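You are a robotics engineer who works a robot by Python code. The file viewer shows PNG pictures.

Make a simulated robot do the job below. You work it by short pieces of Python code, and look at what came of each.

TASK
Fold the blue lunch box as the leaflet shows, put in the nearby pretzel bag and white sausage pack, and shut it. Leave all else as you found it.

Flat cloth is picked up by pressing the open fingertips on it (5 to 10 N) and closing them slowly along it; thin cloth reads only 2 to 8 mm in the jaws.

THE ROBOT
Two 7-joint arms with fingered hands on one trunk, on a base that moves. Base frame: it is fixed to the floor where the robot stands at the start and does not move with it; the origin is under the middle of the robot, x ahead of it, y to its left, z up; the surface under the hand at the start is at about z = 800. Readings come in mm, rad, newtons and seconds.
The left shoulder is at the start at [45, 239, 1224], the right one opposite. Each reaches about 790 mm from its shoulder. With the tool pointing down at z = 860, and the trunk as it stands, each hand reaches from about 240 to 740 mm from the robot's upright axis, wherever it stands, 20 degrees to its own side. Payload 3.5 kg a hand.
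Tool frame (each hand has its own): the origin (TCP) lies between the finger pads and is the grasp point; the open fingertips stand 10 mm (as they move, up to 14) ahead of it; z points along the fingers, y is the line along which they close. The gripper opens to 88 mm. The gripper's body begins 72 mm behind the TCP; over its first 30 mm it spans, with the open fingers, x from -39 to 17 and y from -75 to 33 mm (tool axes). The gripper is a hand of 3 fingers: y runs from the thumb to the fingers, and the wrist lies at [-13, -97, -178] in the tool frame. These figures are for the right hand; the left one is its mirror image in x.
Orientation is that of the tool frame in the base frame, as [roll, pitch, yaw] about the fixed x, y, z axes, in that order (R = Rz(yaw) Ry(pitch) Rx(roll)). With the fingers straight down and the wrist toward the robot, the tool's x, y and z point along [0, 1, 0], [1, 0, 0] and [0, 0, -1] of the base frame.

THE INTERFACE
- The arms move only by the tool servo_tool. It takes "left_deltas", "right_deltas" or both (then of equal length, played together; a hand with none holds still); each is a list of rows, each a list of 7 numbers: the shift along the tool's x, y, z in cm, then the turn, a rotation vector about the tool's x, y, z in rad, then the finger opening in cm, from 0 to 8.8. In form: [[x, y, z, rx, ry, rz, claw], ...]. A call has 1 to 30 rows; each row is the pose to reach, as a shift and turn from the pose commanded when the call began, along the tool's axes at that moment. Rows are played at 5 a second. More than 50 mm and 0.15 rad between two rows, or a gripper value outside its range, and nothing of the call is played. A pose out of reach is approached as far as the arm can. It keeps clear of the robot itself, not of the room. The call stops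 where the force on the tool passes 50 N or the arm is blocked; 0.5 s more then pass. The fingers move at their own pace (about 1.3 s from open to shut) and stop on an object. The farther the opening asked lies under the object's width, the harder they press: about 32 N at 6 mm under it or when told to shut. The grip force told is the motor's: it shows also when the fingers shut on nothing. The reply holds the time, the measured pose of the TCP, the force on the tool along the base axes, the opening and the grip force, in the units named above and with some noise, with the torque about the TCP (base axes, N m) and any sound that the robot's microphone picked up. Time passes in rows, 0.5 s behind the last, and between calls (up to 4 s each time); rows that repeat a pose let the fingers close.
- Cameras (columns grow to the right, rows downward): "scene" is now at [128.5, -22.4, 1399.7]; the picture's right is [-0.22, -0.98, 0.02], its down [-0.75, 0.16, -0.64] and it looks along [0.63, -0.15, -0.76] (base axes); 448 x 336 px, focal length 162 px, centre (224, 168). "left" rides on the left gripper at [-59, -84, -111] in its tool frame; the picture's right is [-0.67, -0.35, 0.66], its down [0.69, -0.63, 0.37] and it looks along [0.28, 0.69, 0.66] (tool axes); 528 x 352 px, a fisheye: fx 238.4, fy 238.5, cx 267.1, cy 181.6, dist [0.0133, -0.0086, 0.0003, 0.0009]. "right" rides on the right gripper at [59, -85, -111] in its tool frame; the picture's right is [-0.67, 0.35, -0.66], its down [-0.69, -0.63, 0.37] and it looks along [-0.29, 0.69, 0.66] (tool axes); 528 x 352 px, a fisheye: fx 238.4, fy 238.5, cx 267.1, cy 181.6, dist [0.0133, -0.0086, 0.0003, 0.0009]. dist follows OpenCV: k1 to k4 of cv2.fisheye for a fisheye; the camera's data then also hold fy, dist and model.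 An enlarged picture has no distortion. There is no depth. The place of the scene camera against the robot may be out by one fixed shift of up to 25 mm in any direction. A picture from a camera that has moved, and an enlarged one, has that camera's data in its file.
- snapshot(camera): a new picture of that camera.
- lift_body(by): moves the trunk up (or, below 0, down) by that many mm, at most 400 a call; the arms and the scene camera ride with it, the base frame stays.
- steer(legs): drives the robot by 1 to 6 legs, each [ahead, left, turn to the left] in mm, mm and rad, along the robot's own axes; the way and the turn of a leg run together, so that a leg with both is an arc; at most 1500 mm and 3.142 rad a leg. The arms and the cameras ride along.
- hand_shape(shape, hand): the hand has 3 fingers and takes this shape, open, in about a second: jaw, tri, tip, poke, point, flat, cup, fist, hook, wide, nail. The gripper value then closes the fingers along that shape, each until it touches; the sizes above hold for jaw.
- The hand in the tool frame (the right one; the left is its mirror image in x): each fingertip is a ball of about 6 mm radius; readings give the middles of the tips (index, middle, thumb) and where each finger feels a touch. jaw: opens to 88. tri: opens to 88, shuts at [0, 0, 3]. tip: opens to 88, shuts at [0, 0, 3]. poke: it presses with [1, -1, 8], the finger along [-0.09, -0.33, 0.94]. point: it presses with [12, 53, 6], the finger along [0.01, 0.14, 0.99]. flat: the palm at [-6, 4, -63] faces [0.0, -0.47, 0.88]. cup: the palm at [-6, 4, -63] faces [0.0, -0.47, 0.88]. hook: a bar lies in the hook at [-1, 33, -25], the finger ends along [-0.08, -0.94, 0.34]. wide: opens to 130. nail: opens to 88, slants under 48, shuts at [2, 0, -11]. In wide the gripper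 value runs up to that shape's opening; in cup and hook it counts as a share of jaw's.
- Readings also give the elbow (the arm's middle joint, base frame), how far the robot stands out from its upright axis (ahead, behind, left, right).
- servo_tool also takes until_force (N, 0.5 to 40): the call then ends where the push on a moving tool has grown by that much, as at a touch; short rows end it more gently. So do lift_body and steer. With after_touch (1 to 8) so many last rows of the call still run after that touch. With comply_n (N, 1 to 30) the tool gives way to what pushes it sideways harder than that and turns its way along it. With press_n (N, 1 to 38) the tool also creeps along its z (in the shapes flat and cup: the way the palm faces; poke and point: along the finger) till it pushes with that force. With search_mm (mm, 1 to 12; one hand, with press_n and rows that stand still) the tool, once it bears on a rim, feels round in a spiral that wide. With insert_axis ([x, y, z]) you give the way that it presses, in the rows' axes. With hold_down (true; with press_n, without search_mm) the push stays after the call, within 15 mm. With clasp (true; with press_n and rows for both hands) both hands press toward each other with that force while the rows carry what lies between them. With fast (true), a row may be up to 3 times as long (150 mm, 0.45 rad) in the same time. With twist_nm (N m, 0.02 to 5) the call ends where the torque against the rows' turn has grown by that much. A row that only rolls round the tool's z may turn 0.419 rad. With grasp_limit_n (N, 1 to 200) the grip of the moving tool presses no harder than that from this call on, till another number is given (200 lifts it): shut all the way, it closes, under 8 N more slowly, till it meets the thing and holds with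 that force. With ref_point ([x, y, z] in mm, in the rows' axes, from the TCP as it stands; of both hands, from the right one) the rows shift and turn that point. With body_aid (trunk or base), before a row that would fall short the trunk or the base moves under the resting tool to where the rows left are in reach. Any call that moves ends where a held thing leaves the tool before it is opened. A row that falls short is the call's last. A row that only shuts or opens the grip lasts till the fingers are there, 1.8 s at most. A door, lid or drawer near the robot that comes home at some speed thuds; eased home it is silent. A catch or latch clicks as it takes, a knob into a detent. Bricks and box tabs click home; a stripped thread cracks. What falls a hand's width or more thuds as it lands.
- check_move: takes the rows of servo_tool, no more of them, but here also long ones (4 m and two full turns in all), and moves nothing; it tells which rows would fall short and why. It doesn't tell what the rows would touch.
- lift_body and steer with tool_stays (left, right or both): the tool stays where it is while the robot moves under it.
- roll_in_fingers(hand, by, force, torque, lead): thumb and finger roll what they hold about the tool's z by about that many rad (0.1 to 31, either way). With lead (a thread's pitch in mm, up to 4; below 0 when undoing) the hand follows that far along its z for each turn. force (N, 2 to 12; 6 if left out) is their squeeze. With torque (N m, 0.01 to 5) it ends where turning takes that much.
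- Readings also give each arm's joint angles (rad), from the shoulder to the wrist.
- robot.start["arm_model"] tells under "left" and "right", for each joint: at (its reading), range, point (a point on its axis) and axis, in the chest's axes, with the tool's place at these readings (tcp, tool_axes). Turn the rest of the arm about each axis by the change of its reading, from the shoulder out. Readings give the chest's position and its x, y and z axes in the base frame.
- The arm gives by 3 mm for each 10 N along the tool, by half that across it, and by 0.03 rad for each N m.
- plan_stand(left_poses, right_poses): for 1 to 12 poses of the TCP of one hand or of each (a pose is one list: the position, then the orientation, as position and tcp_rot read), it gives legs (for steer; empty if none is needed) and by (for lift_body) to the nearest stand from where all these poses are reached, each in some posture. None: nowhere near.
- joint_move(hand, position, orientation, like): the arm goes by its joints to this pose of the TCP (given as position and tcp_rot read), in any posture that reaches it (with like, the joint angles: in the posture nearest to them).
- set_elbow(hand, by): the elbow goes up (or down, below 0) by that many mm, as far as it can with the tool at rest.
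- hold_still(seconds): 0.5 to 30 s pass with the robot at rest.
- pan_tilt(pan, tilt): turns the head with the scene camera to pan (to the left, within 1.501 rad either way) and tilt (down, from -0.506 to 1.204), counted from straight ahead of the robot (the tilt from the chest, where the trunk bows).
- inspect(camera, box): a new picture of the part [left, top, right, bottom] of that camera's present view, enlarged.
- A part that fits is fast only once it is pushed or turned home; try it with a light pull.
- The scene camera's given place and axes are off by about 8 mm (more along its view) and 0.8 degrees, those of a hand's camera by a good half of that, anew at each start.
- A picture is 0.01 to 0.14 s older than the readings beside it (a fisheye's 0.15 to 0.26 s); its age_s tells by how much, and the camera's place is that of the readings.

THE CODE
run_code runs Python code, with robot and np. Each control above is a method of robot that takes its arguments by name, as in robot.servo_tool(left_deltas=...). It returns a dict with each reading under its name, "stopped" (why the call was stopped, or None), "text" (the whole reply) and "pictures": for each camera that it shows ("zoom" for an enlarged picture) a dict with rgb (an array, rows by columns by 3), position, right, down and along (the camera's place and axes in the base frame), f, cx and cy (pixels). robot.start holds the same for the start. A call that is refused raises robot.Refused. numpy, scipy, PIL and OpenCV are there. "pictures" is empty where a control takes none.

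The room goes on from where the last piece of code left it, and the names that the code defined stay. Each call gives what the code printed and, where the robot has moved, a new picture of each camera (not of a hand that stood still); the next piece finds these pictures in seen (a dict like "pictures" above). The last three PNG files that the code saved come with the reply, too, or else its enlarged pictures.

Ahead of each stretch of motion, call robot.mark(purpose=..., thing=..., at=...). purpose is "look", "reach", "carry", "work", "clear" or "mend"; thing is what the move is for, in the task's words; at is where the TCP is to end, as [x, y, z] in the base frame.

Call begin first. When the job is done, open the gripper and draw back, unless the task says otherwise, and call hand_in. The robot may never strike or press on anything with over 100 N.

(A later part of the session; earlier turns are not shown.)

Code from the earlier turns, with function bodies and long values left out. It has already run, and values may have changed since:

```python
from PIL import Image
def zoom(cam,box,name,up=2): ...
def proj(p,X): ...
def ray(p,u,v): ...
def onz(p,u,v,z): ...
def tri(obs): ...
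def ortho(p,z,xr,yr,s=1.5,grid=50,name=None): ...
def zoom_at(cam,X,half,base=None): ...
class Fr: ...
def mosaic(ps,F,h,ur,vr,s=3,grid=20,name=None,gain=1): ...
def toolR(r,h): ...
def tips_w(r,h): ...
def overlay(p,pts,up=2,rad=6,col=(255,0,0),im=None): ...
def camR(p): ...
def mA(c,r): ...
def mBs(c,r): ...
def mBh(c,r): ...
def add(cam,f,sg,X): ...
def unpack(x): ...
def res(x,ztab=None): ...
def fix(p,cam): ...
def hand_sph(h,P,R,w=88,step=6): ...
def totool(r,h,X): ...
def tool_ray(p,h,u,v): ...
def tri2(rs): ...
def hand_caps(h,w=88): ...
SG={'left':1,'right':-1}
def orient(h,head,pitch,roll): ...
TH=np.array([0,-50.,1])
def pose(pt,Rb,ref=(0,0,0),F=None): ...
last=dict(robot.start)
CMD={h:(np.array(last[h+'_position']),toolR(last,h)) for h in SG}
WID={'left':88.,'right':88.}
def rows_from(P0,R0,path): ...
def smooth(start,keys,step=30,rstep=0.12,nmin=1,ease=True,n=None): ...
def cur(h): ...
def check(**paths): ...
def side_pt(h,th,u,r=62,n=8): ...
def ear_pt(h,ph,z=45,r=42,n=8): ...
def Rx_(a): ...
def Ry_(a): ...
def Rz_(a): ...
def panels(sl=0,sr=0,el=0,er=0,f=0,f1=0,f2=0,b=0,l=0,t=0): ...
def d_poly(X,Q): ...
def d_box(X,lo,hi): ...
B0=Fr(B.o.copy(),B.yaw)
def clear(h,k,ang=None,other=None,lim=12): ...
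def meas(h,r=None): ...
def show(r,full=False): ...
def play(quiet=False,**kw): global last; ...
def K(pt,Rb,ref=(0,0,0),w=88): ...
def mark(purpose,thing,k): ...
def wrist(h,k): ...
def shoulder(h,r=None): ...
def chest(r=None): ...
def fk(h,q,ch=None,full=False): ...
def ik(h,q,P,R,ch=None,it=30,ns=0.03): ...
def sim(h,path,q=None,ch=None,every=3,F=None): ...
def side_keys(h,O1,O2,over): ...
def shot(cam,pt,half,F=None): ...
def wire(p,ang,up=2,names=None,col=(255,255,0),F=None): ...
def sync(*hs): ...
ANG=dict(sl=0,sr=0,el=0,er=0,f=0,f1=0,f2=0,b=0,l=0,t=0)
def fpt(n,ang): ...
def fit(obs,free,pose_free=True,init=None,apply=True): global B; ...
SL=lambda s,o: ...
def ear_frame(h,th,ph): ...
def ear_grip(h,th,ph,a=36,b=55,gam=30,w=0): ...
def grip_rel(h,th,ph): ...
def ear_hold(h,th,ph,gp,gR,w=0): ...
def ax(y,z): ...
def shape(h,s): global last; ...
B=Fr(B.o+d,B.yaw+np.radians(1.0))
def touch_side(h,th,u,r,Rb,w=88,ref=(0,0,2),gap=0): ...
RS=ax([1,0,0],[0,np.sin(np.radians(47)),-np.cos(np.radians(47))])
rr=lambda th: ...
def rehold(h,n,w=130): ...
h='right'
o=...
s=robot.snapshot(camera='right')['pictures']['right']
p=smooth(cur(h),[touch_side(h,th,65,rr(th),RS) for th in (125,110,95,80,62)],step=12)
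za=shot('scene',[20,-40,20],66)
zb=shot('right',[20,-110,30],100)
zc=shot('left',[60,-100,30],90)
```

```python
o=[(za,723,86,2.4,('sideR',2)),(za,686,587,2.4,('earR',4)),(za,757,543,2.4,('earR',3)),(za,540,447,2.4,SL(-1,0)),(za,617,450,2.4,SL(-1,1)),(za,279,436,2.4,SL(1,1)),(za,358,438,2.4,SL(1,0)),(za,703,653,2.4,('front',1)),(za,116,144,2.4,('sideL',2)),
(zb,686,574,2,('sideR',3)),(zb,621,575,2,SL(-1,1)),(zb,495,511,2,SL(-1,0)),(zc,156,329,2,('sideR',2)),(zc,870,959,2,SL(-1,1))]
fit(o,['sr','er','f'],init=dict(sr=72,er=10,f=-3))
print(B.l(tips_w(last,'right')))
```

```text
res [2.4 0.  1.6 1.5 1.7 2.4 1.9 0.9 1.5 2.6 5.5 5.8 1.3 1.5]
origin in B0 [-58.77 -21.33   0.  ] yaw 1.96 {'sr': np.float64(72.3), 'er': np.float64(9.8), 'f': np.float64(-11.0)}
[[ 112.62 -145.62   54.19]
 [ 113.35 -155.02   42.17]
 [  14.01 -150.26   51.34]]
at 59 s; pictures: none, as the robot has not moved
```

```python
o2=[x for x in o if x[0] is not zb]
fit(o2,['sr','er','f'],init=dict(sr=72,er=10,f=-3))
print('table edge in box frame',B.l(B0.w([-39.7,155,0])),B.l(B0.w([-37,-200,0])),'left table corner',B.l(B0.w([-42,278,57])))
def hand_caps(h,w=88):
    a=w/2+6
    if w<=88:
        k=(88-w)/88; ip=(0,-40+24*k,-9-3*k); mcp=(0,-31+12*k,-38); zt=2; pip=(a-7+20*k,-25); tt=(0,-a,1)
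    else:
        k=(w-88)/42; ip=(0,-40-17*k,-9-9*k); mcp=(0,-31-8*k,-38-4*k); zt=2-13*k; pip=(43+10*k,-25-8*k); tt=(0,-a,1-13*k)
    caps=[(tt,ip,6.8),(ip,mcp,8.5),(mcp,(0,-20,-78),14),
      ((5,a,zt),(6,*pip),6.5),((6,*pip),(8,29,-62),8),((-9,a,zt+1),(-10,*pip),6.5),((-10,*pip),(-12,29,-62),8),
      ((-6,18,-70),(-8,-10,-90),17),((-8,-10,-90),(-10,-35,-105),24),((-13,-62,-131),(-13,-70,-142),42),((-13,-97,-178),(-13,-97,-178),52),((62,-92,-118),(62,-92,-118),18),((62,-92,-118),(20,-62,-128),12)]
    m=np.array([-1 if h=='left' else 1,1,1])
    return [(np.array(p)*m,np.array(q)*m,r) for p,q,r in caps]
sync('left','right')
RWr=orient('right',0,88.8,0); RSl=ax([1,0,0],[0,-np.sin(np.radians(47)),-np.cos(np.radians(47))])
O1=(55,22,55); R1=orient('left',*O1)
Pl=B.l(CMD['left'][0])
kl=[K(Pl+[0,5,35],orient('left',5,85,5),w=120),K([45,140,85],orient('left',35,58,28),w=96),K([-4,215,25],orient('left',52,30,50),TH),K([2,200,-18],R1,TH),K([11,177,-19],R1,TH)]
kr=[K([66,-158,100],ax([1,0,0],[0,.6,-.8]),w=130),K([85,-105,108],ax([1,0,0],[0,.3,-.95]),w=130),K([98,-52,55],RWr,w=130),K([99,-45,-1],RWr,w=130)]
pl=smooth(cur('left'),kl,step=26,rstep=0.10); pr=smooth((*CMD['right'],130),kr,n=len(pl))
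for a,b in zip(pl,pr): print(clear('left',a,ANG,b),'|',clear('right',b,ANG))
q=sim('left',pl)
ks=[K([12,176,5],R1,TH),K(side_pt('left',18,14,62),R1,TH),K(side_pt('left',32,15,63),R1,TH),K(side_pt('left',46,16,64),orient('left',60,26,62),TH),K(side_pt('left',60,16,64,10),orient('left',68,32,70),TH)]+[touch_side('left',th,66,rr(th),RSl) for th in (85,100,115,128,138)]
for k,th in zip(ks,(10,18,32,46,60,85,100,115,128,138)): print(th,clear('left',k,dict(sl=th,sr=72),pr[-1]))
sim('left',ks,q,every=1)
r=check(left=pl[1::2]+[pl[-1]]+ks)
```

```text
res [1.  1.2 0.4 0.2 0.3 0.8 0.7 1.5 0.4 0.9 0.6]
origin in B0 [-58.78 -19.65   0.  ] yaw 1.59 {'sr': np.float64(73.2), 'er': np.float64(7.4), 'f': np.float64(-5.7)}
table edge in box frame [ 23.93 174.05   0.  ] [  16.76 -180.88    0.  ] left table corner [ 25.05 297.07  57.  ]
table:thD 9, base:thD 6 | 
 | 
 | 
 | 
 | 
 | 
 | 
 | 
 | 
 | 
 | 
 | 
 | 
ltable:palm 9 | 
ltable:palm 2 | 
table:thP 9, sideL:thP 5, earL:thP 8 | base:thD 10
table:thP 4, sideL:thP -2, earL:thP 4 | table:thD 4, base:thD 2, back:miD 6
0 [ 0.79  0.07 -0.97  1.25  0.46 -1.32  1.31] elbow [-217.  259.  201.] err 0.0 0.00
3 [ 0.68  0.28 -0.95  1.63  0.37 -1.26  1.36] elbow [-250.  323.  188.] err 0.0 0.00
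6 [ 0.5   0.57 -0.9   1.89  0.15 -0.87  1.35] elbow [-319.  401.  188.] err 0.0 0.00
9 [ 0.33  0.68 -0.76  1.82 -0.03 -0.34  1.39] elbow [-375.  426.  188.] err 0.0 0.00
12 [ 0.22  0.61 -0.61  1.58 -0.14  0.18  1.34] elbow [-400.  407.  169.] err 0.0 0.00
15 [ 0.26  0.41 -0.6   1.21 -0.19  0.55  1.22] elbow [-374.  358.  147.] err 0.0 0.00
16 [ 0.27  0.39 -0.6   1.21 -0.19  0.53  1.21] elbow [-370.  350.  144.] err 0.0 0.00
10 table:thD 8, sideL:thP -8, earL:thP 3
18 table:thD 11, sideL:thP -7, earL:thP 5
32 sideL:thP -3, earL:thP 7
46 sideL:thP 0, earL:thD 9
60 sideL:thD 2, earL:thD 10
85 sideL:ixD -0, earL:thD 10
100 sideL:ixD -1, earL:thD 10
115 sideL:ixD -1, earL:thD 9
128 sideL:ixD -1, earL:thD 8
138 sideL:miD -1, earL:thD 9
0 [ 0.26  0.43 -0.6   1.33 -0.16  0.43  1.26] elbow [-376.  360.  147.] err 0.0 0.00
1 [ 0.26  0.43 -0.6   1.35 -0.15  0.4   1.27] elbow [-376.  362.  148.] err 0.0 0.00
2 [ 0.25  0.45 -0.6   1.42 -0.14  0.34  1.3 ] elbow [-378.  366.  150.] err 0.0 0.00
3 [ 0.34  0.54 -0.71  1.51 -0.04  0.14  1.48] elbow [-361.  393.  168.] err 0.0 0.00
4 [ 0.52  0.67 -0.93  1.56  0.1  -0.04  1.67] elbow [-323.  426.  206.] err 0.0 0.00
5 [ 1.09  0.76 -1.55  1.54  0.52 -0.12  1.87] elbow [-213.  435.  320.] err 0.0 0.00
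6 [ 1.08  0.72 -1.52  1.54  0.53 -0.17  1.86] elbow [-210.  428.  312.] err 0.0 0.00
7 [ 1.06  0.68 -1.49  1.53  0.54 -0.21  1.86] elbow [-208.  418.  302.] err 0.0 0.00
8 [ 1.03  0.64 -1.47  1.51  0.54 -0.23  1.84] elbow [-207.  409.  291.] err 0.0 0.00
9 [ 1.02  0.61 -1.46  1.49  0.54 -0.24  1.83] elbow [-207.  403.  284.] err 0.0 0.00
every row is in reach
left fingertips at the last pose, as now bent (base frame): [[542.0, -51.0, 855.0], [544.0, -42.0, 844.0], [405.0, -14.0, 852.0]]
at 59 s; pictures: scene
```

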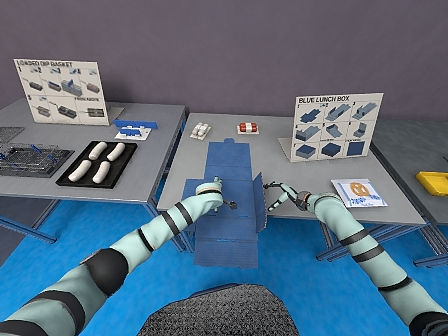

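```python
O1=(50,24,52); R1=orient('left',*O1)
kl=[K(Pl+[0,5,35],orient('left',5,85,5),w=120),K([35,135,85],orient('left',32,58,26),w=96),K([-22,203,28],orient('left',47,32,48),TH),K([-16,203,-16],R1,TH),K([8,181,-23],R1,TH)]
pl=smooth(cur('left'),kl,step=26,rstep=0.10); pr=smooth((*CMD['right'],130),kr,n=len(pl))
print([clear('left',a,ANG,b) for a,b in zip(pl,pr)])
r=check(left=pl)
if 'short' not in r['text']:
    mark('reach','blue lunch box: base and left side wall',pl[-1])
    r=shape('right','wide'); sync('right'); WID['right']=130
    pr=smooth(cur('right'),kr,n=len(pl))
    r=check(left=pl,right=pr)
    if 'short' not in r['text']:
        r=play(left=pl,right=pr)
        if not r['stopped']:
            k=K([99,-45,-3.5],RWr,w=130); mark('work','blue lunch box: hold the base down',k)
            r=play(right=[k]*4,press_n=15,hold_down=True); print(r['right_wrist_torque'],r['left_fingertips'],r['left_joint angles'],r['right_joint angles'])
            za=shot('scene',[20,40,20],66); zb=shot('left',[10,170,0],70)
            wire(za,ANG,2.4).save('a.png'); wire(zb,ANG,2).save('b.png')
```

```text
['table:thD 9, base:thD 6', '', '', '', '', '', '', '', '', '', '', '', '', 'earL:thD 9', '', 'sideL:thP 8, earL:thP 9', 'table:thP 8, sideL:thP 3, earL:thP 5']
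every row is in reach
left fingertips at the last pose, as now bent (base frame): [[532.0, 99.0, 851.0], [538.0, 106.0, 840.0], [417.0, 84.0, 768.0]]
t 60.3 stopped: None
  | left_touch: [-, [9.6, 75.5, -5.6], [-0.6, -71.0, -8.4]]
  left tcp [92.85 42.39 -8.27] F [-1.92  3.95 15.2 ] w 129.5 g 0.2 tips [[162.7, 35.0, 5.2], [164.3, 48.8, 5.3], [21.7, 43.7, 2.4]]
  right tcp [  64.69 -153.05   51.73] F [-0.15 -0.24 -0.1 ] w 119.2 g 0.1 tips [[133.9, -155.4, 60.7], [134.5, -165.9, 51.4], [-4.2, -163.2, 60.6]]
every row is in reach
left fingertips at the last pose, as now bent (base frame): [[532.0, 99.0, 851.0], [538.0, 106.0, 840.0], [417.0, 84.0, 768.0]]
right fingertips at the last pose, as now bent (base frame): [[546.0, -177.0, 811.0], [543.0, -190.0, 813.0], [409.0, -147.0, 813.0]]
t 64.9 stopped: None
  | left joints allow a turn about the tool's z of: [4.538, -2.618]
  | right joints allow a turn about the tool's z of: [1.222, -5.061]
  left tcp [ 43.89 196.71   1.63] F [0.41 0.   0.6 ] w 90.0 g 0.0 tips [[81.0, 207.6, 31.7], [85.9, 216.6, 21.9], [6.1, 179.5, -26.8]]
  right tcp [100.99 -42.59  -2.07] F [ 0.27 -0.65 -0.2 ] w 129.1 g 0.0 tips [[171.0, -36.9, 11.4], [171.3, -50.9, 11.2], [29.4, -43.3, 9.5]]
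t 66.2 stopped: None
  | right_touch: [-, [-9.2, 75.5, -6.5], [0.4, -72.6, -9.7]]
  | right joints allow a turn about the tool's z of: [1.222, -5.061]
  left tcp [ 43.17 196.32   1.43] F [-0.15 -0.24 -0.1 ] w 90.0 g 0.1 tips [[80.2, 207.3, 31.6], [85.0, 216.4, 21.8], [5.5, 179.0, -27.1]]
  right tcp [101.35 -42.4   -8.07] F [-1.04 -1.6  17.4 ] w 129.7 g 0.1 tips [[172.4, -37.2, 4.6], [173.4, -52.7, 4.9], [29.7, -43.1, 3.6]]
[-0.03, 0.14, -0.02] [[-5.0, 48.7, 2.1], [9.1, 49.8, 2.6], [-0.4, -50.3, 1.3]] [0.166, 0.297, -0.454, 1.267, -0.407, 0.485, 1.255] [0.401, 0.424, -0.639, 1.696, 0.449, -1.585, 1.508]
at 66 s; pictures: scene, right, left, a.png, b.png
```

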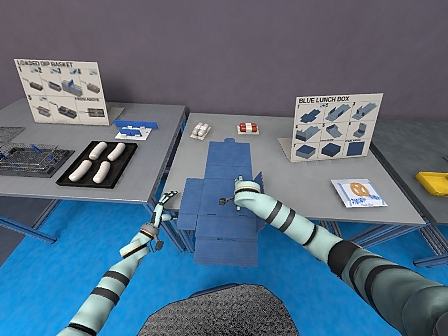

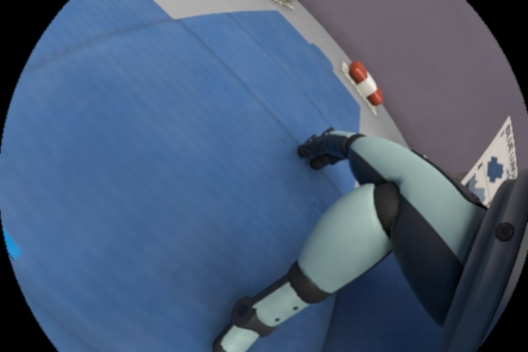

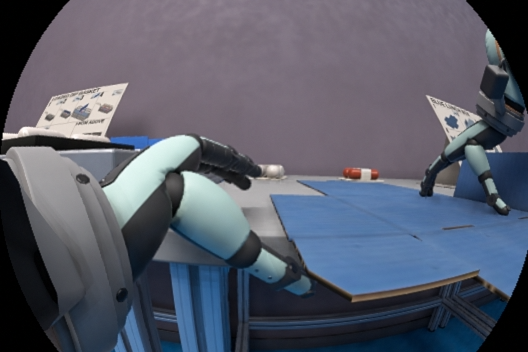

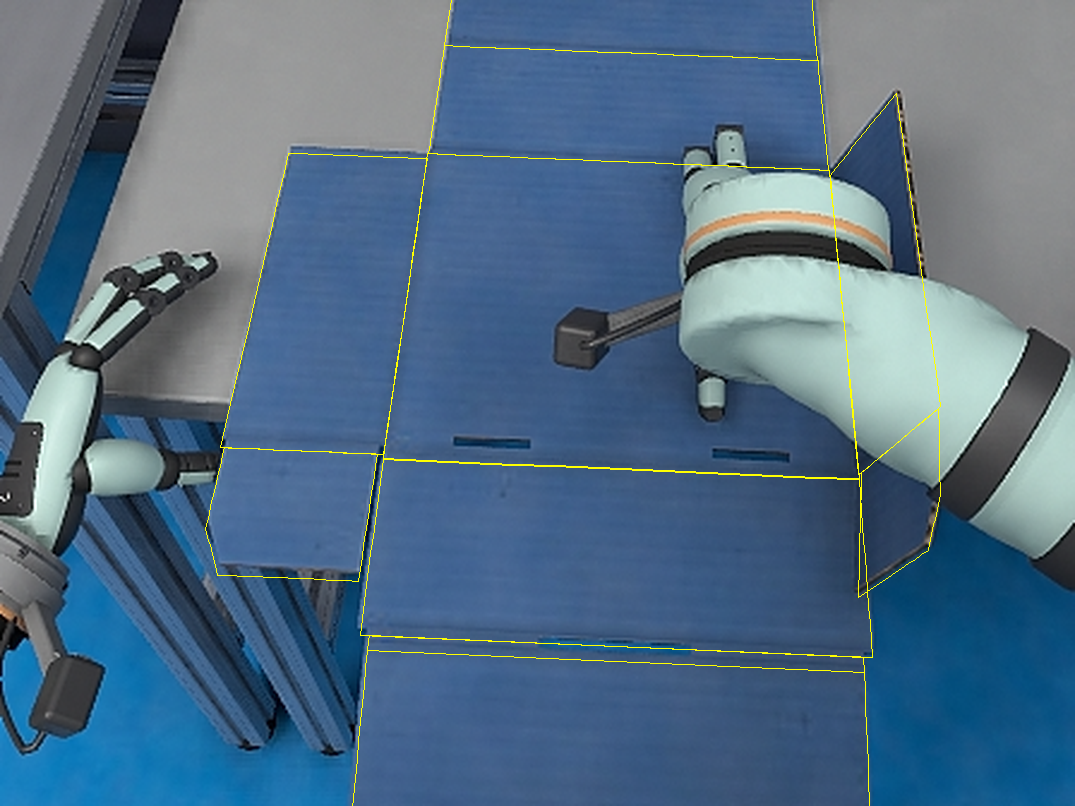

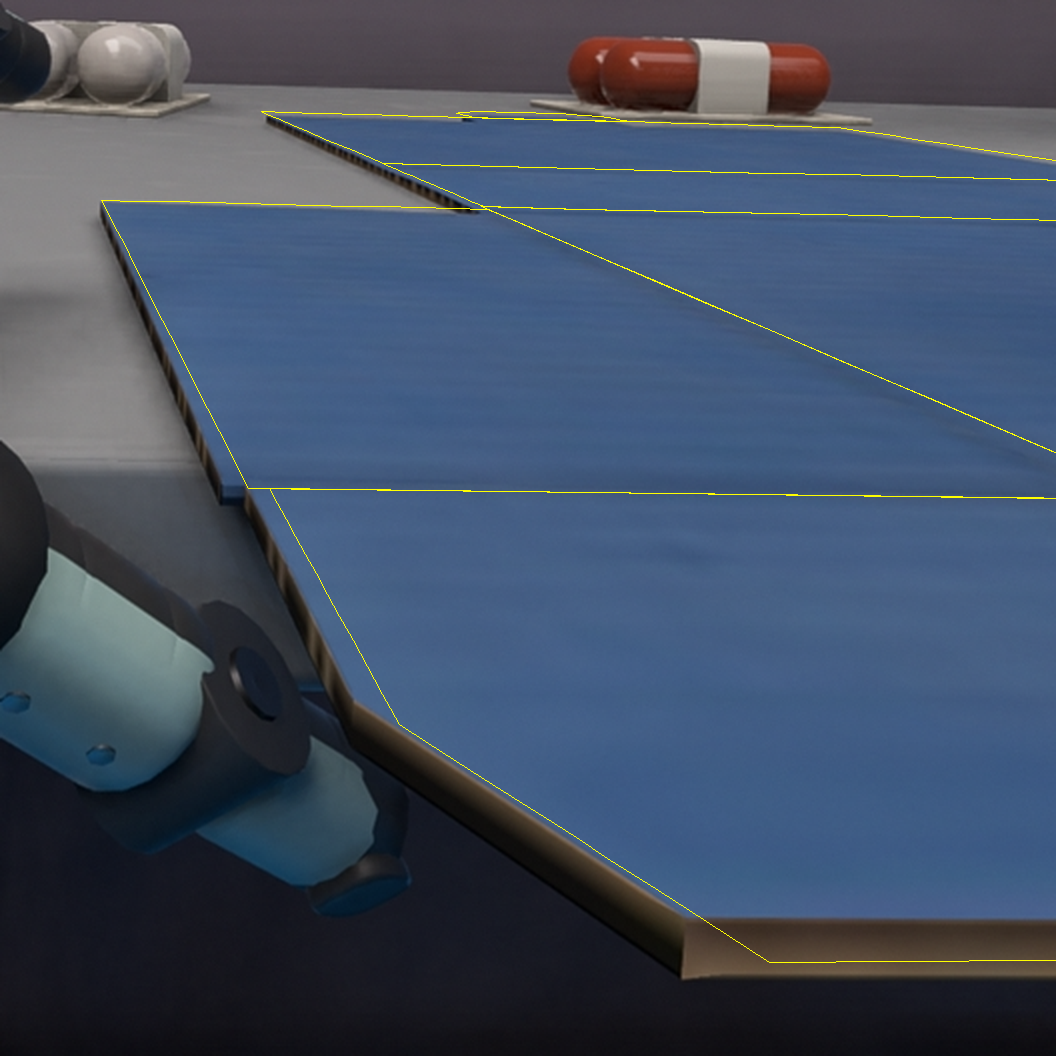

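```python
o=[(za,896,92,2.4,('sideR',2)),(za,713,449,2.4,SL(-1,0)),(za,790,452,2.4,SL(-1,1)),(za,454,436,2.4,SL(1,1)),(za,531,439,2.4,SL(1,0)),(za,291,147,2.4,('sideL',2)),(za,357,573,2.4,('earL',4)),(za,217,564,2.4,('earL',3)),(zb,101,203,2,('sideL',2)),(zb,685,916,2,('earL',3)),(zb,222,485,2,('sideL',3))]
fit(o,['sr'])
print('edge',B.l(B0.w([-39.7,155,0])))
sync('left'); WID['left']=88; hold=(*meas('right'),130); h='left'
RSl=ax([1,0,0],[0,-np.sin(np.radians(42)),-np.cos(np.radians(42))])
ks=[K([10,177,-14],R1,TH),K([11,176,4],R1,TH),K(side_pt('left',18,13,62),R1,TH),K(side_pt('left',32,15,63),R1,TH),K(side_pt('left',46,16,64),orient('left',56,28,60),TH),K(side_pt('left',62,16,64,10),orient('left',66,35,70),TH)]+[touch_side('left',th,66,rr(th),RSl) for th in (88,100,112,124,135)]
p=smooth(cur(h),ks,step=9,rstep=0.09); print(len(p),[clear(h,k,None,hold,lim=5) for k in p])
r=check(left=p[:30])
if 'short' not in r['text']:
    mark('work','blue lunch box: fold the left side wall up',p[-1])
    r=play(left=p+[p[-1]]*2,until_force=11); print(np.array(r.get('left_mean force',[0,0,0]))@B.R,np.array(last['left_wrist_torque'])@B.R)
    za=shot('scene',[20,40,20],66); zb=shot('left',[10,70,20],100)
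    A=dict(sl=135,sr=73)
    wire(za,A,2.4).save('a.png'); wire(zb,A,2).save('b.png')
```

```text
res [1.3 1.1 1.1 0.6 0.9 0.1 0.5 0.6 1.2 1.  1.5]
origin in B0 [-55.55 -18.98   0.  ] yaw 1.22 {'sr': np.float64(73.2)}
edge [ 19.55 173.6    0.  ]
24 ['', 'table:thP 2', 'table:thP 1', 'table:thD 4', '', '', '', '', '', '', '', '', '', '', '', '', '', '', '', '', '', '', '', '']
every row is in reach
left fingertips at the last pose, as now bent (base frame): [[524.0, -56.0, 850.0], [527.0, -47.0, 840.0], [429.0, -27.0, 847.0]]
t 74.2 stopped: None
  | left_touch: [-, [6.0, 51.8, 10.2], -]
  | right_touch: [-, [-8.4, 74.5, -6.9], [0.1, -70.8, -8.8]]
  | left joints allow a turn about the tool's z of: [1.571, -2.269]
  left tcp [67.31 79.25 47.73] F [-0.96  2.54  1.6 ] w 87.8 g 0.0 tips [[114.7, 74.1, 49.7], [117.1, 84.4, 39.9], [16.5, 78.4, 46.5]]
  right tcp [ 99.27 -42.22  -5.37] F [ 0.8  -0.31 15.2 ] w 129.3 g 0.0 tips [[170.3, -36.6, 7.5], [170.3, -50.1, 6.6], [27.6, -43.3, 6.1]]
[-0.47  2.62  1.47] [ 0.03 -0.11  0.09]
at 74 s; pictures: scene, left, a.png, b.png
```

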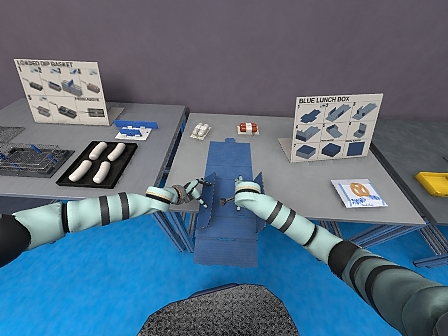

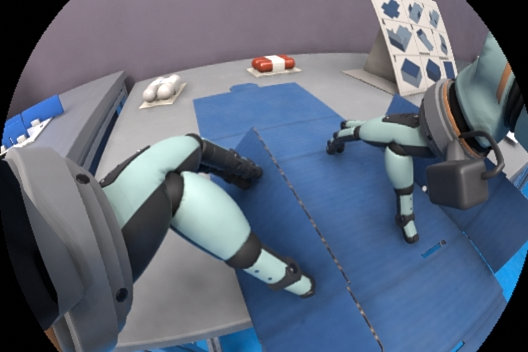

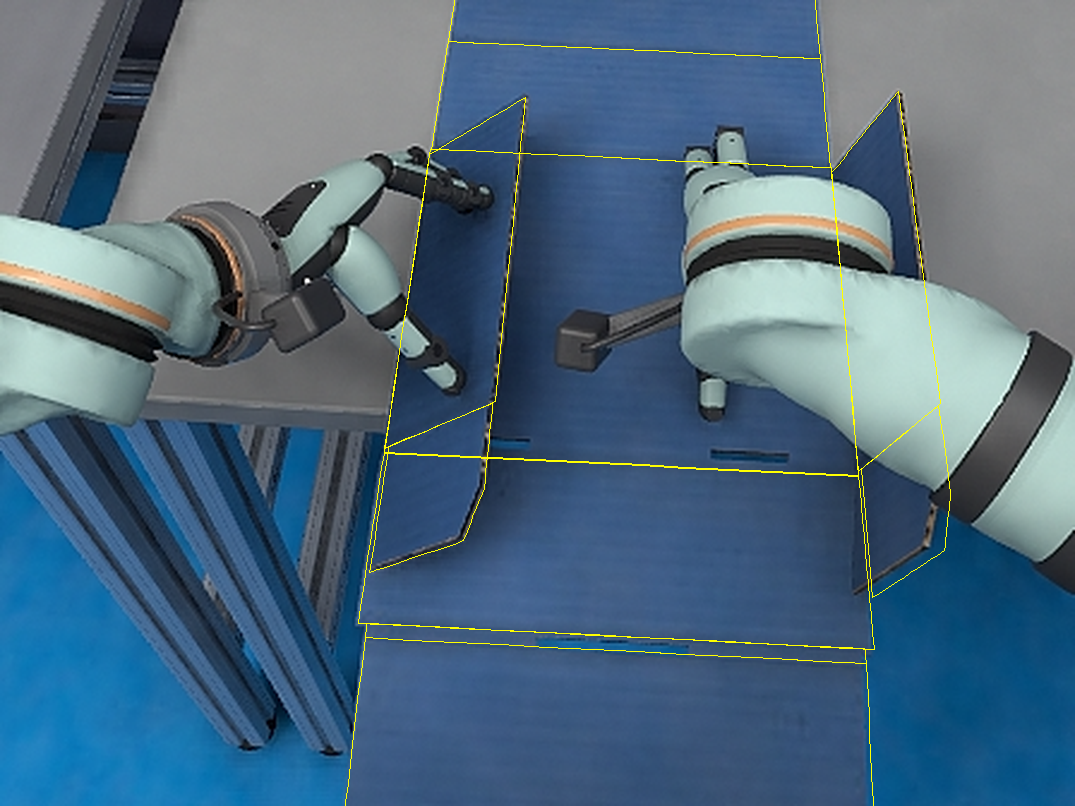

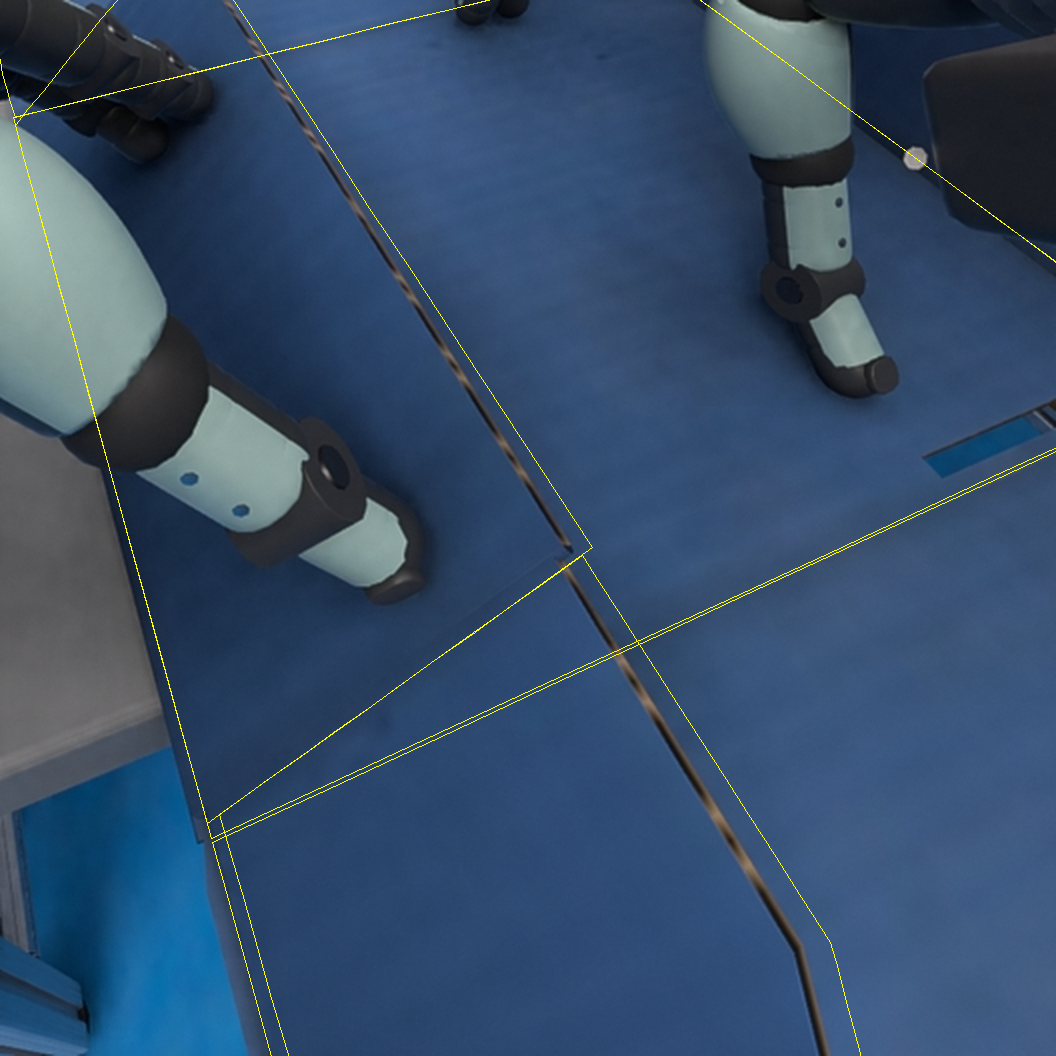

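```python
p=smooth(cur(h),[touch_side(h,th,66,rr(th),RSl) for th in (143,151,160)],step=5,ease=False)
r=play(left=p+[p[-1]]*2,until_force=5); print(np.array(r.get('left_mean force',[0,0,0]))@B.R,np.array(last['left_wrist_torque'])@B.R)
za=shot('scene',[20,40,20],66); zb=shot('left',[10,70,20],100); zc=shot('right',[60,70,20],80)
wire(za,None,2.4).save('a.png'); wire(zb,None,2).save('b.png'); wire(zc,None,2).save('c.png')
```

```text
t 75.5 stopped: stopped in row 3 (left hand): the force on the tool changed by as much as was asked; the commanded pose now lies on the row's line, as far along as the tool got
  | left_touch: [-, [5.9, 52.4, 8.7], -]
  | right_touch: [-, [-8.1, 73.7, -6.4], [0.2, -70.9, -9.7]]
  | left joints allow a turn about the tool's z of: [1.571, -2.269]
  | stopped in row 3 (left hand): the force on the tool changed by as much as was asked; the commanded pose now lies on the row's line, as far along as the tool got
  left tcp [66.75 77.04 43.33] F [0.08 2.5  2.1 ] w 88.3 g 0.0 tips [[112.7, 71.9, 45.6], [116.6, 82.2, 35.7], [16.0, 76.2, 41.8]]
  right tcp [100.1  -42.62  -7.77] F [ 2.   -1.34 14.8 ] w 129.7 g 0.1 tips [[171.0, -37.0, 5.6], [171.5, -51.6, 6.4], [27.5, -43.1, 3.4]]
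[0. 0. 0.] [ 0.03 -0.11  0.1 ]
at 76 s; pictures: scene, left, a.png, b.png, c.png
```

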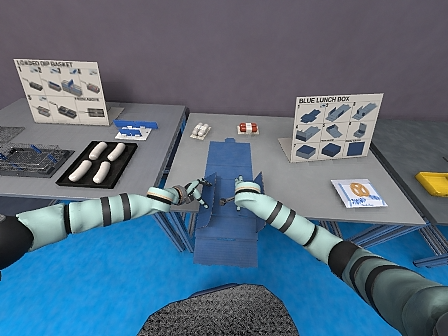

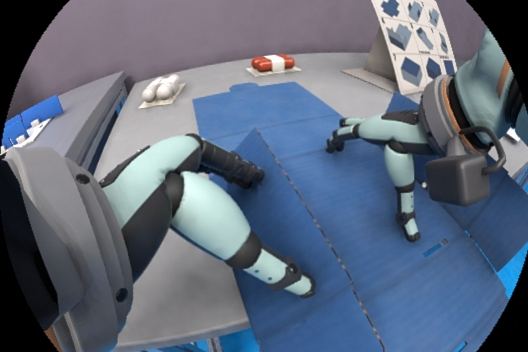

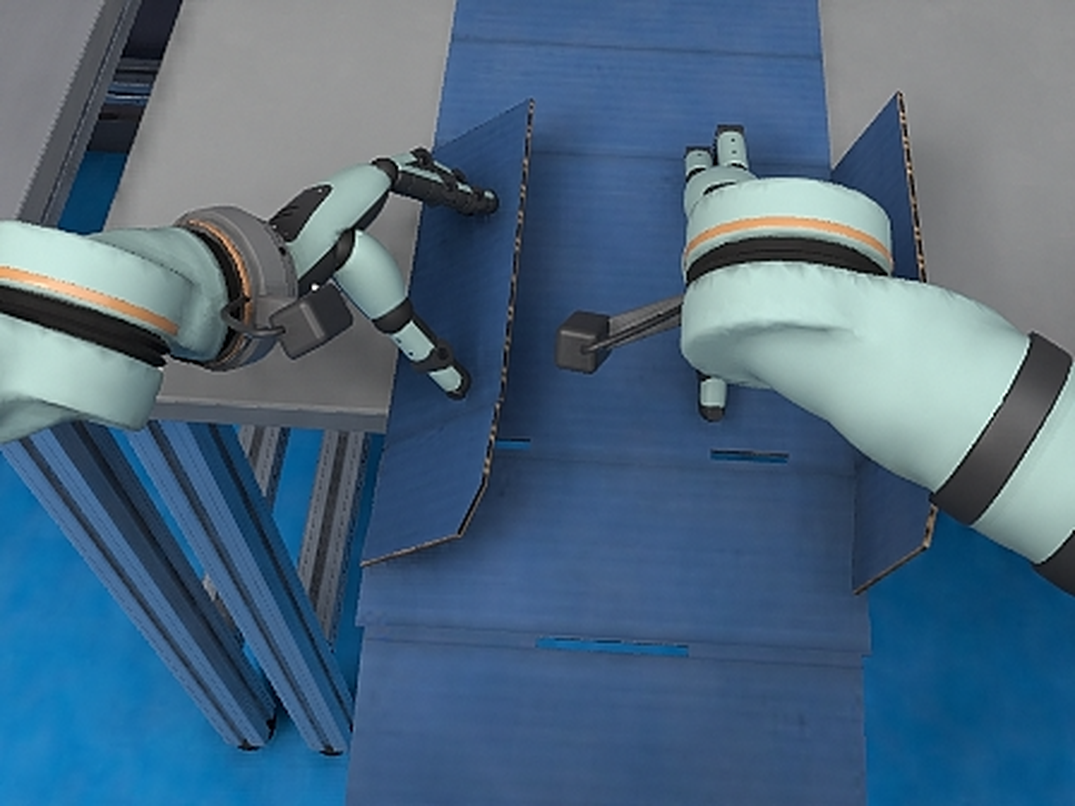

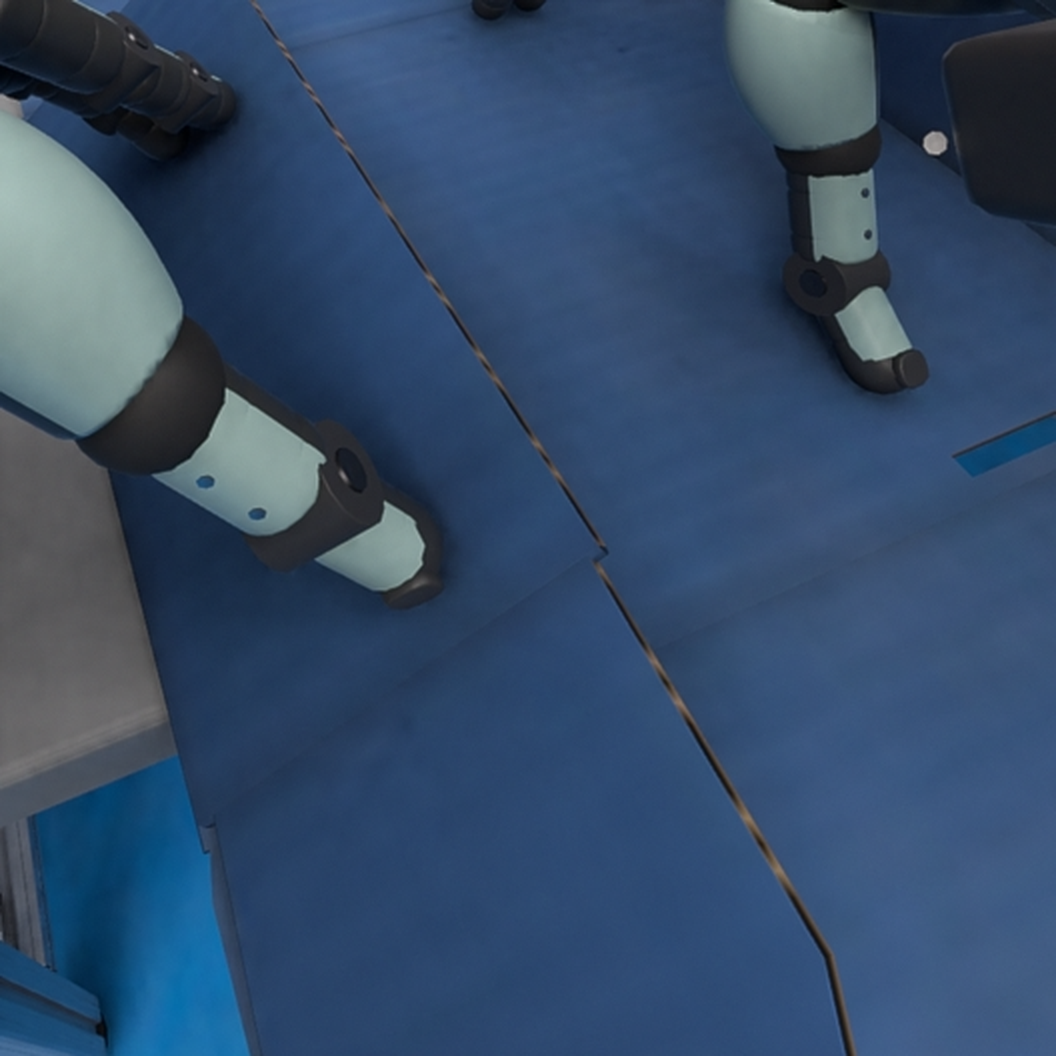

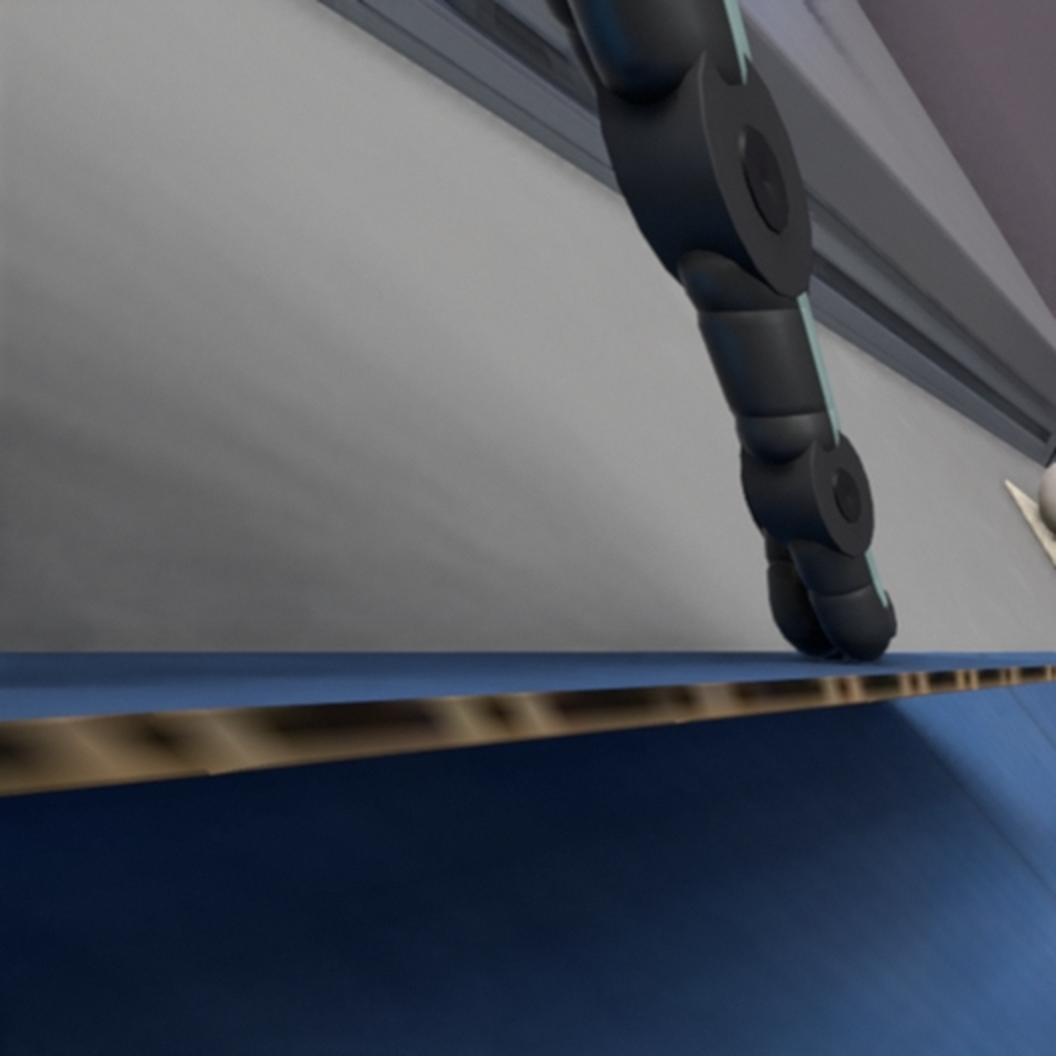

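```python
def touch_ear(h,th,ph,a,b,Rb,gap=0,w=88):
    o,ea,eb,n=ear_frame(h,th,ph); m=np.array([-SG[h],1,1]); ref=np.array([-2,w/2+6,3.])*m
    T=np.array([[5,w/2+6,2],[-9,w/2+6,3]])*m; off=((T-ref)@Rb.T)@(-n)
    return K(o+a*ea+b*eb-n*(6.8+gap-off.min()),Rb,ref,w)
def ear_R(h,head=15,pitch=72,lean=10): return Rx_(-SG[h]*lean)@orient(h,head,pitch,0)
h='left'; sync(h); hold=(*meas('right'),130); RE=ear_R(h)
ks=[touch_side(h,th,66,rr(th),RSl) for th in (120,100,82)]+[touch_side(h,66,52,64,RSl,gap=3),K([-25,160,62],ax([1,0,0.1],[0.1,-.5,-.85])),touch_ear(h,73,0,42,48,RE,gap=12)]
p1=smooth(cur(h),ks,step=20)
print([clear(h,k,dict(sl=74,sr=73,f=-5),hold,lim=6) for k in p1])
arc=[(76,0),(82,15),(85,35),(85,55),(85,75),(85,95),(85,113),(85,131)]
ks=[touch_ear(h,th,ph,44,48,RE) for th,ph in arc]
print([clear(h,k,dict(sl=th,el=ph,f=-5),hold,lim=10) for k,(th,ph) in zip(ks,arc)])
p2=smooth(p1[-1],ks,step=10)
r=check(left=p1[::2]+[p1[-1]]+p2)
if 'short' not in r['text']:
    mark('reach','blue lunch box: left ear',p1[-1]); r=play(left=p1)
    za=shot('scene',[20,40,20],66); zb=shot('left',[0,120,40],100)
    wire(za,dict(sl=73,sr=73,f=-5),2.4).save('a.png'); wire(zb,dict(sl=73,sr=73,f=-5),2).save('b.png')
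```

```text
['sideL:miP 1', 'sideL:miP -4', 'sideL:miD -7', 'sideL:ixD -6', '', '', '', '', '', '', '', '', '', '']
['earL:ixD -0', 'earL:ixD -0', 'earL:ixD -0', 'earL:ixD -0', 'earL:miD -0', 'earL:miD -1', 'earL:miD -1', 'earL:miD -1']
every row is in reach
left fingertips at the last pose, as now bent (base frame): [[426.0, -36.0, 853.0], [436.0, -26.0, 852.0], [346.0, 9.0, 821.0]]
t 79.4 stopped: None
  | right_touch: [-, [-9.1, 73.8, -5.5], [-0.2, -70.8, -9.1]]
  | left joints allow a turn about the tool's z of: [4.887, -1.92]
  left tcp [-88.5  157.2   23.23] F [-0.63 -0.37 -0.3 ] w 89.9 g 0.1 tips [[-44.2, 142.9, 39.4], [-39.4, 156.5, 35.3], [-134.8, 166.8, 4.5]]
  right tcp [ 99.8  -42.28  -7.27] F [-0.33 -0.71 16.2 ] w 129.3 g 0.0 tips [[170.8, -36.5, 5.9], [170.9, -50.1, 5.4], [28.1, -43.1, 5.0]]
at 79 s; pictures: scene, left, a.png, b.png
```

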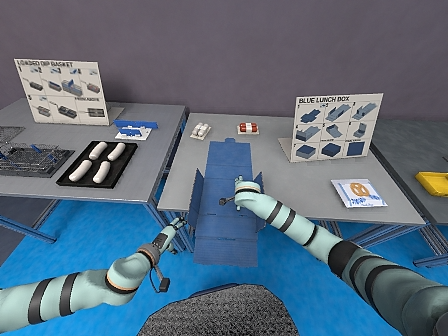

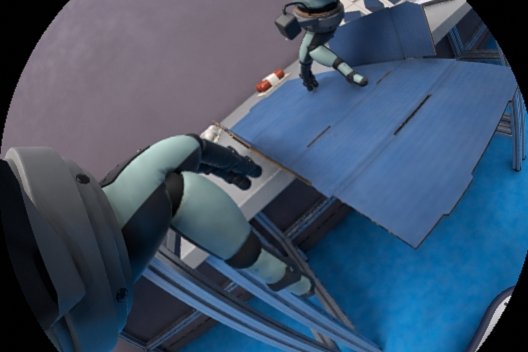

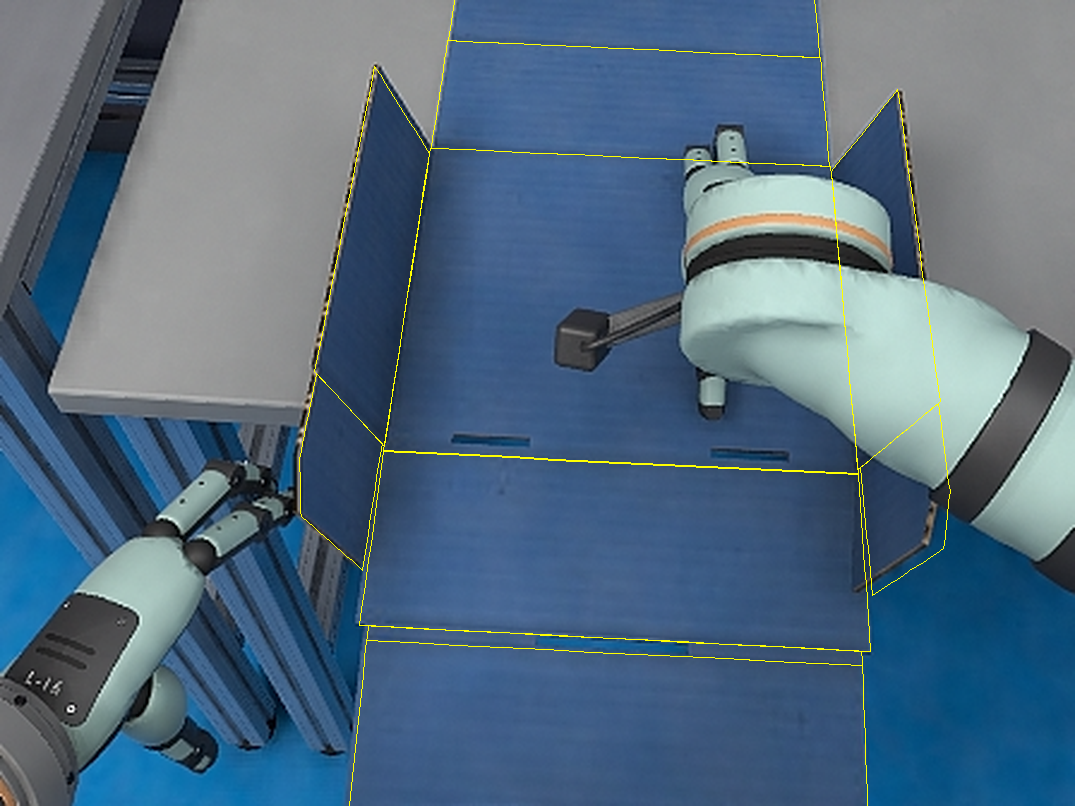

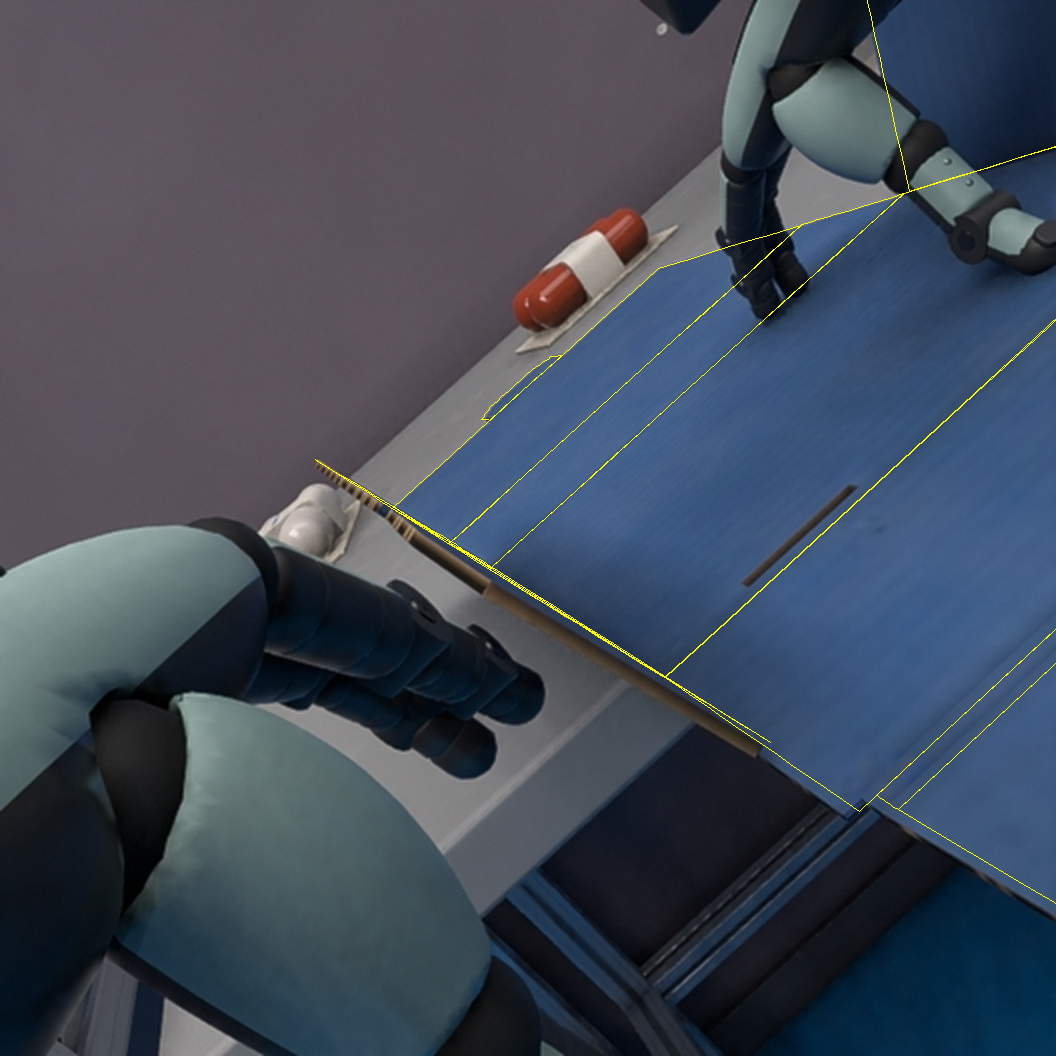

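```python
ANG.update(sl=72.5,sr=73,el=0,er=9,f=-5)
sync(h); p2=smooth(cur(h),ks,step=9)
mark('work','blue lunch box: fold the left ear in',p2[-1])
r=play(left=p2,until_force=6)
za=shot('scene',[20,40,20],66); zb=shot('left',[20,100,40],100); zc=shot('right',[20,100,40],80)
A=dict(sl=85,sr=73,f=-5,el=131,er=9)
wire(za,A,2.4).save('a.png'); wire(zb,A,2).save('b.png'); wire(zc,A,2).save('c.png')
```

```text
t 83.5 stopped: stopped in row 11 (left hand): the force on the tool changed by as much as was asked; the commanded pose now lies on the row's line, as far along as the tool got
  | left_touch: [[-8.8, 41.9, 9.9], -, -]
  | right_touch: [-, [-8.2, 74.8, -6.2], [1.3, -70.6, -9.2]]
  | left joints allow a turn about the tool's z of: [4.014, -1.396]
  | stopped in row 11 (left hand): the force on the tool changed by as much as was asked; the commanded pose now lies on the row's line, as far along as the tool got
  left tcp [-69.98  87.    37.43] F [-3.28  3.49  1.  ] w 84.4 g 0.0 tips [[-35.5, 74.0, 47.3], [-20.9, 86.4, 49.6], [-115.3, 95.9, 19.3]]
  right tcp [ 99.56 -42.55  -7.27] F [ 1.26 -2.46 16.2 ] w 129.3 g 0.0 tips [[170.5, -36.6, 5.7], [170.7, -50.2, 5.2], [27.4, -42.9, 3.9]]
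at 84 s; pictures: scene, left, a.png, b.png, c.png
```

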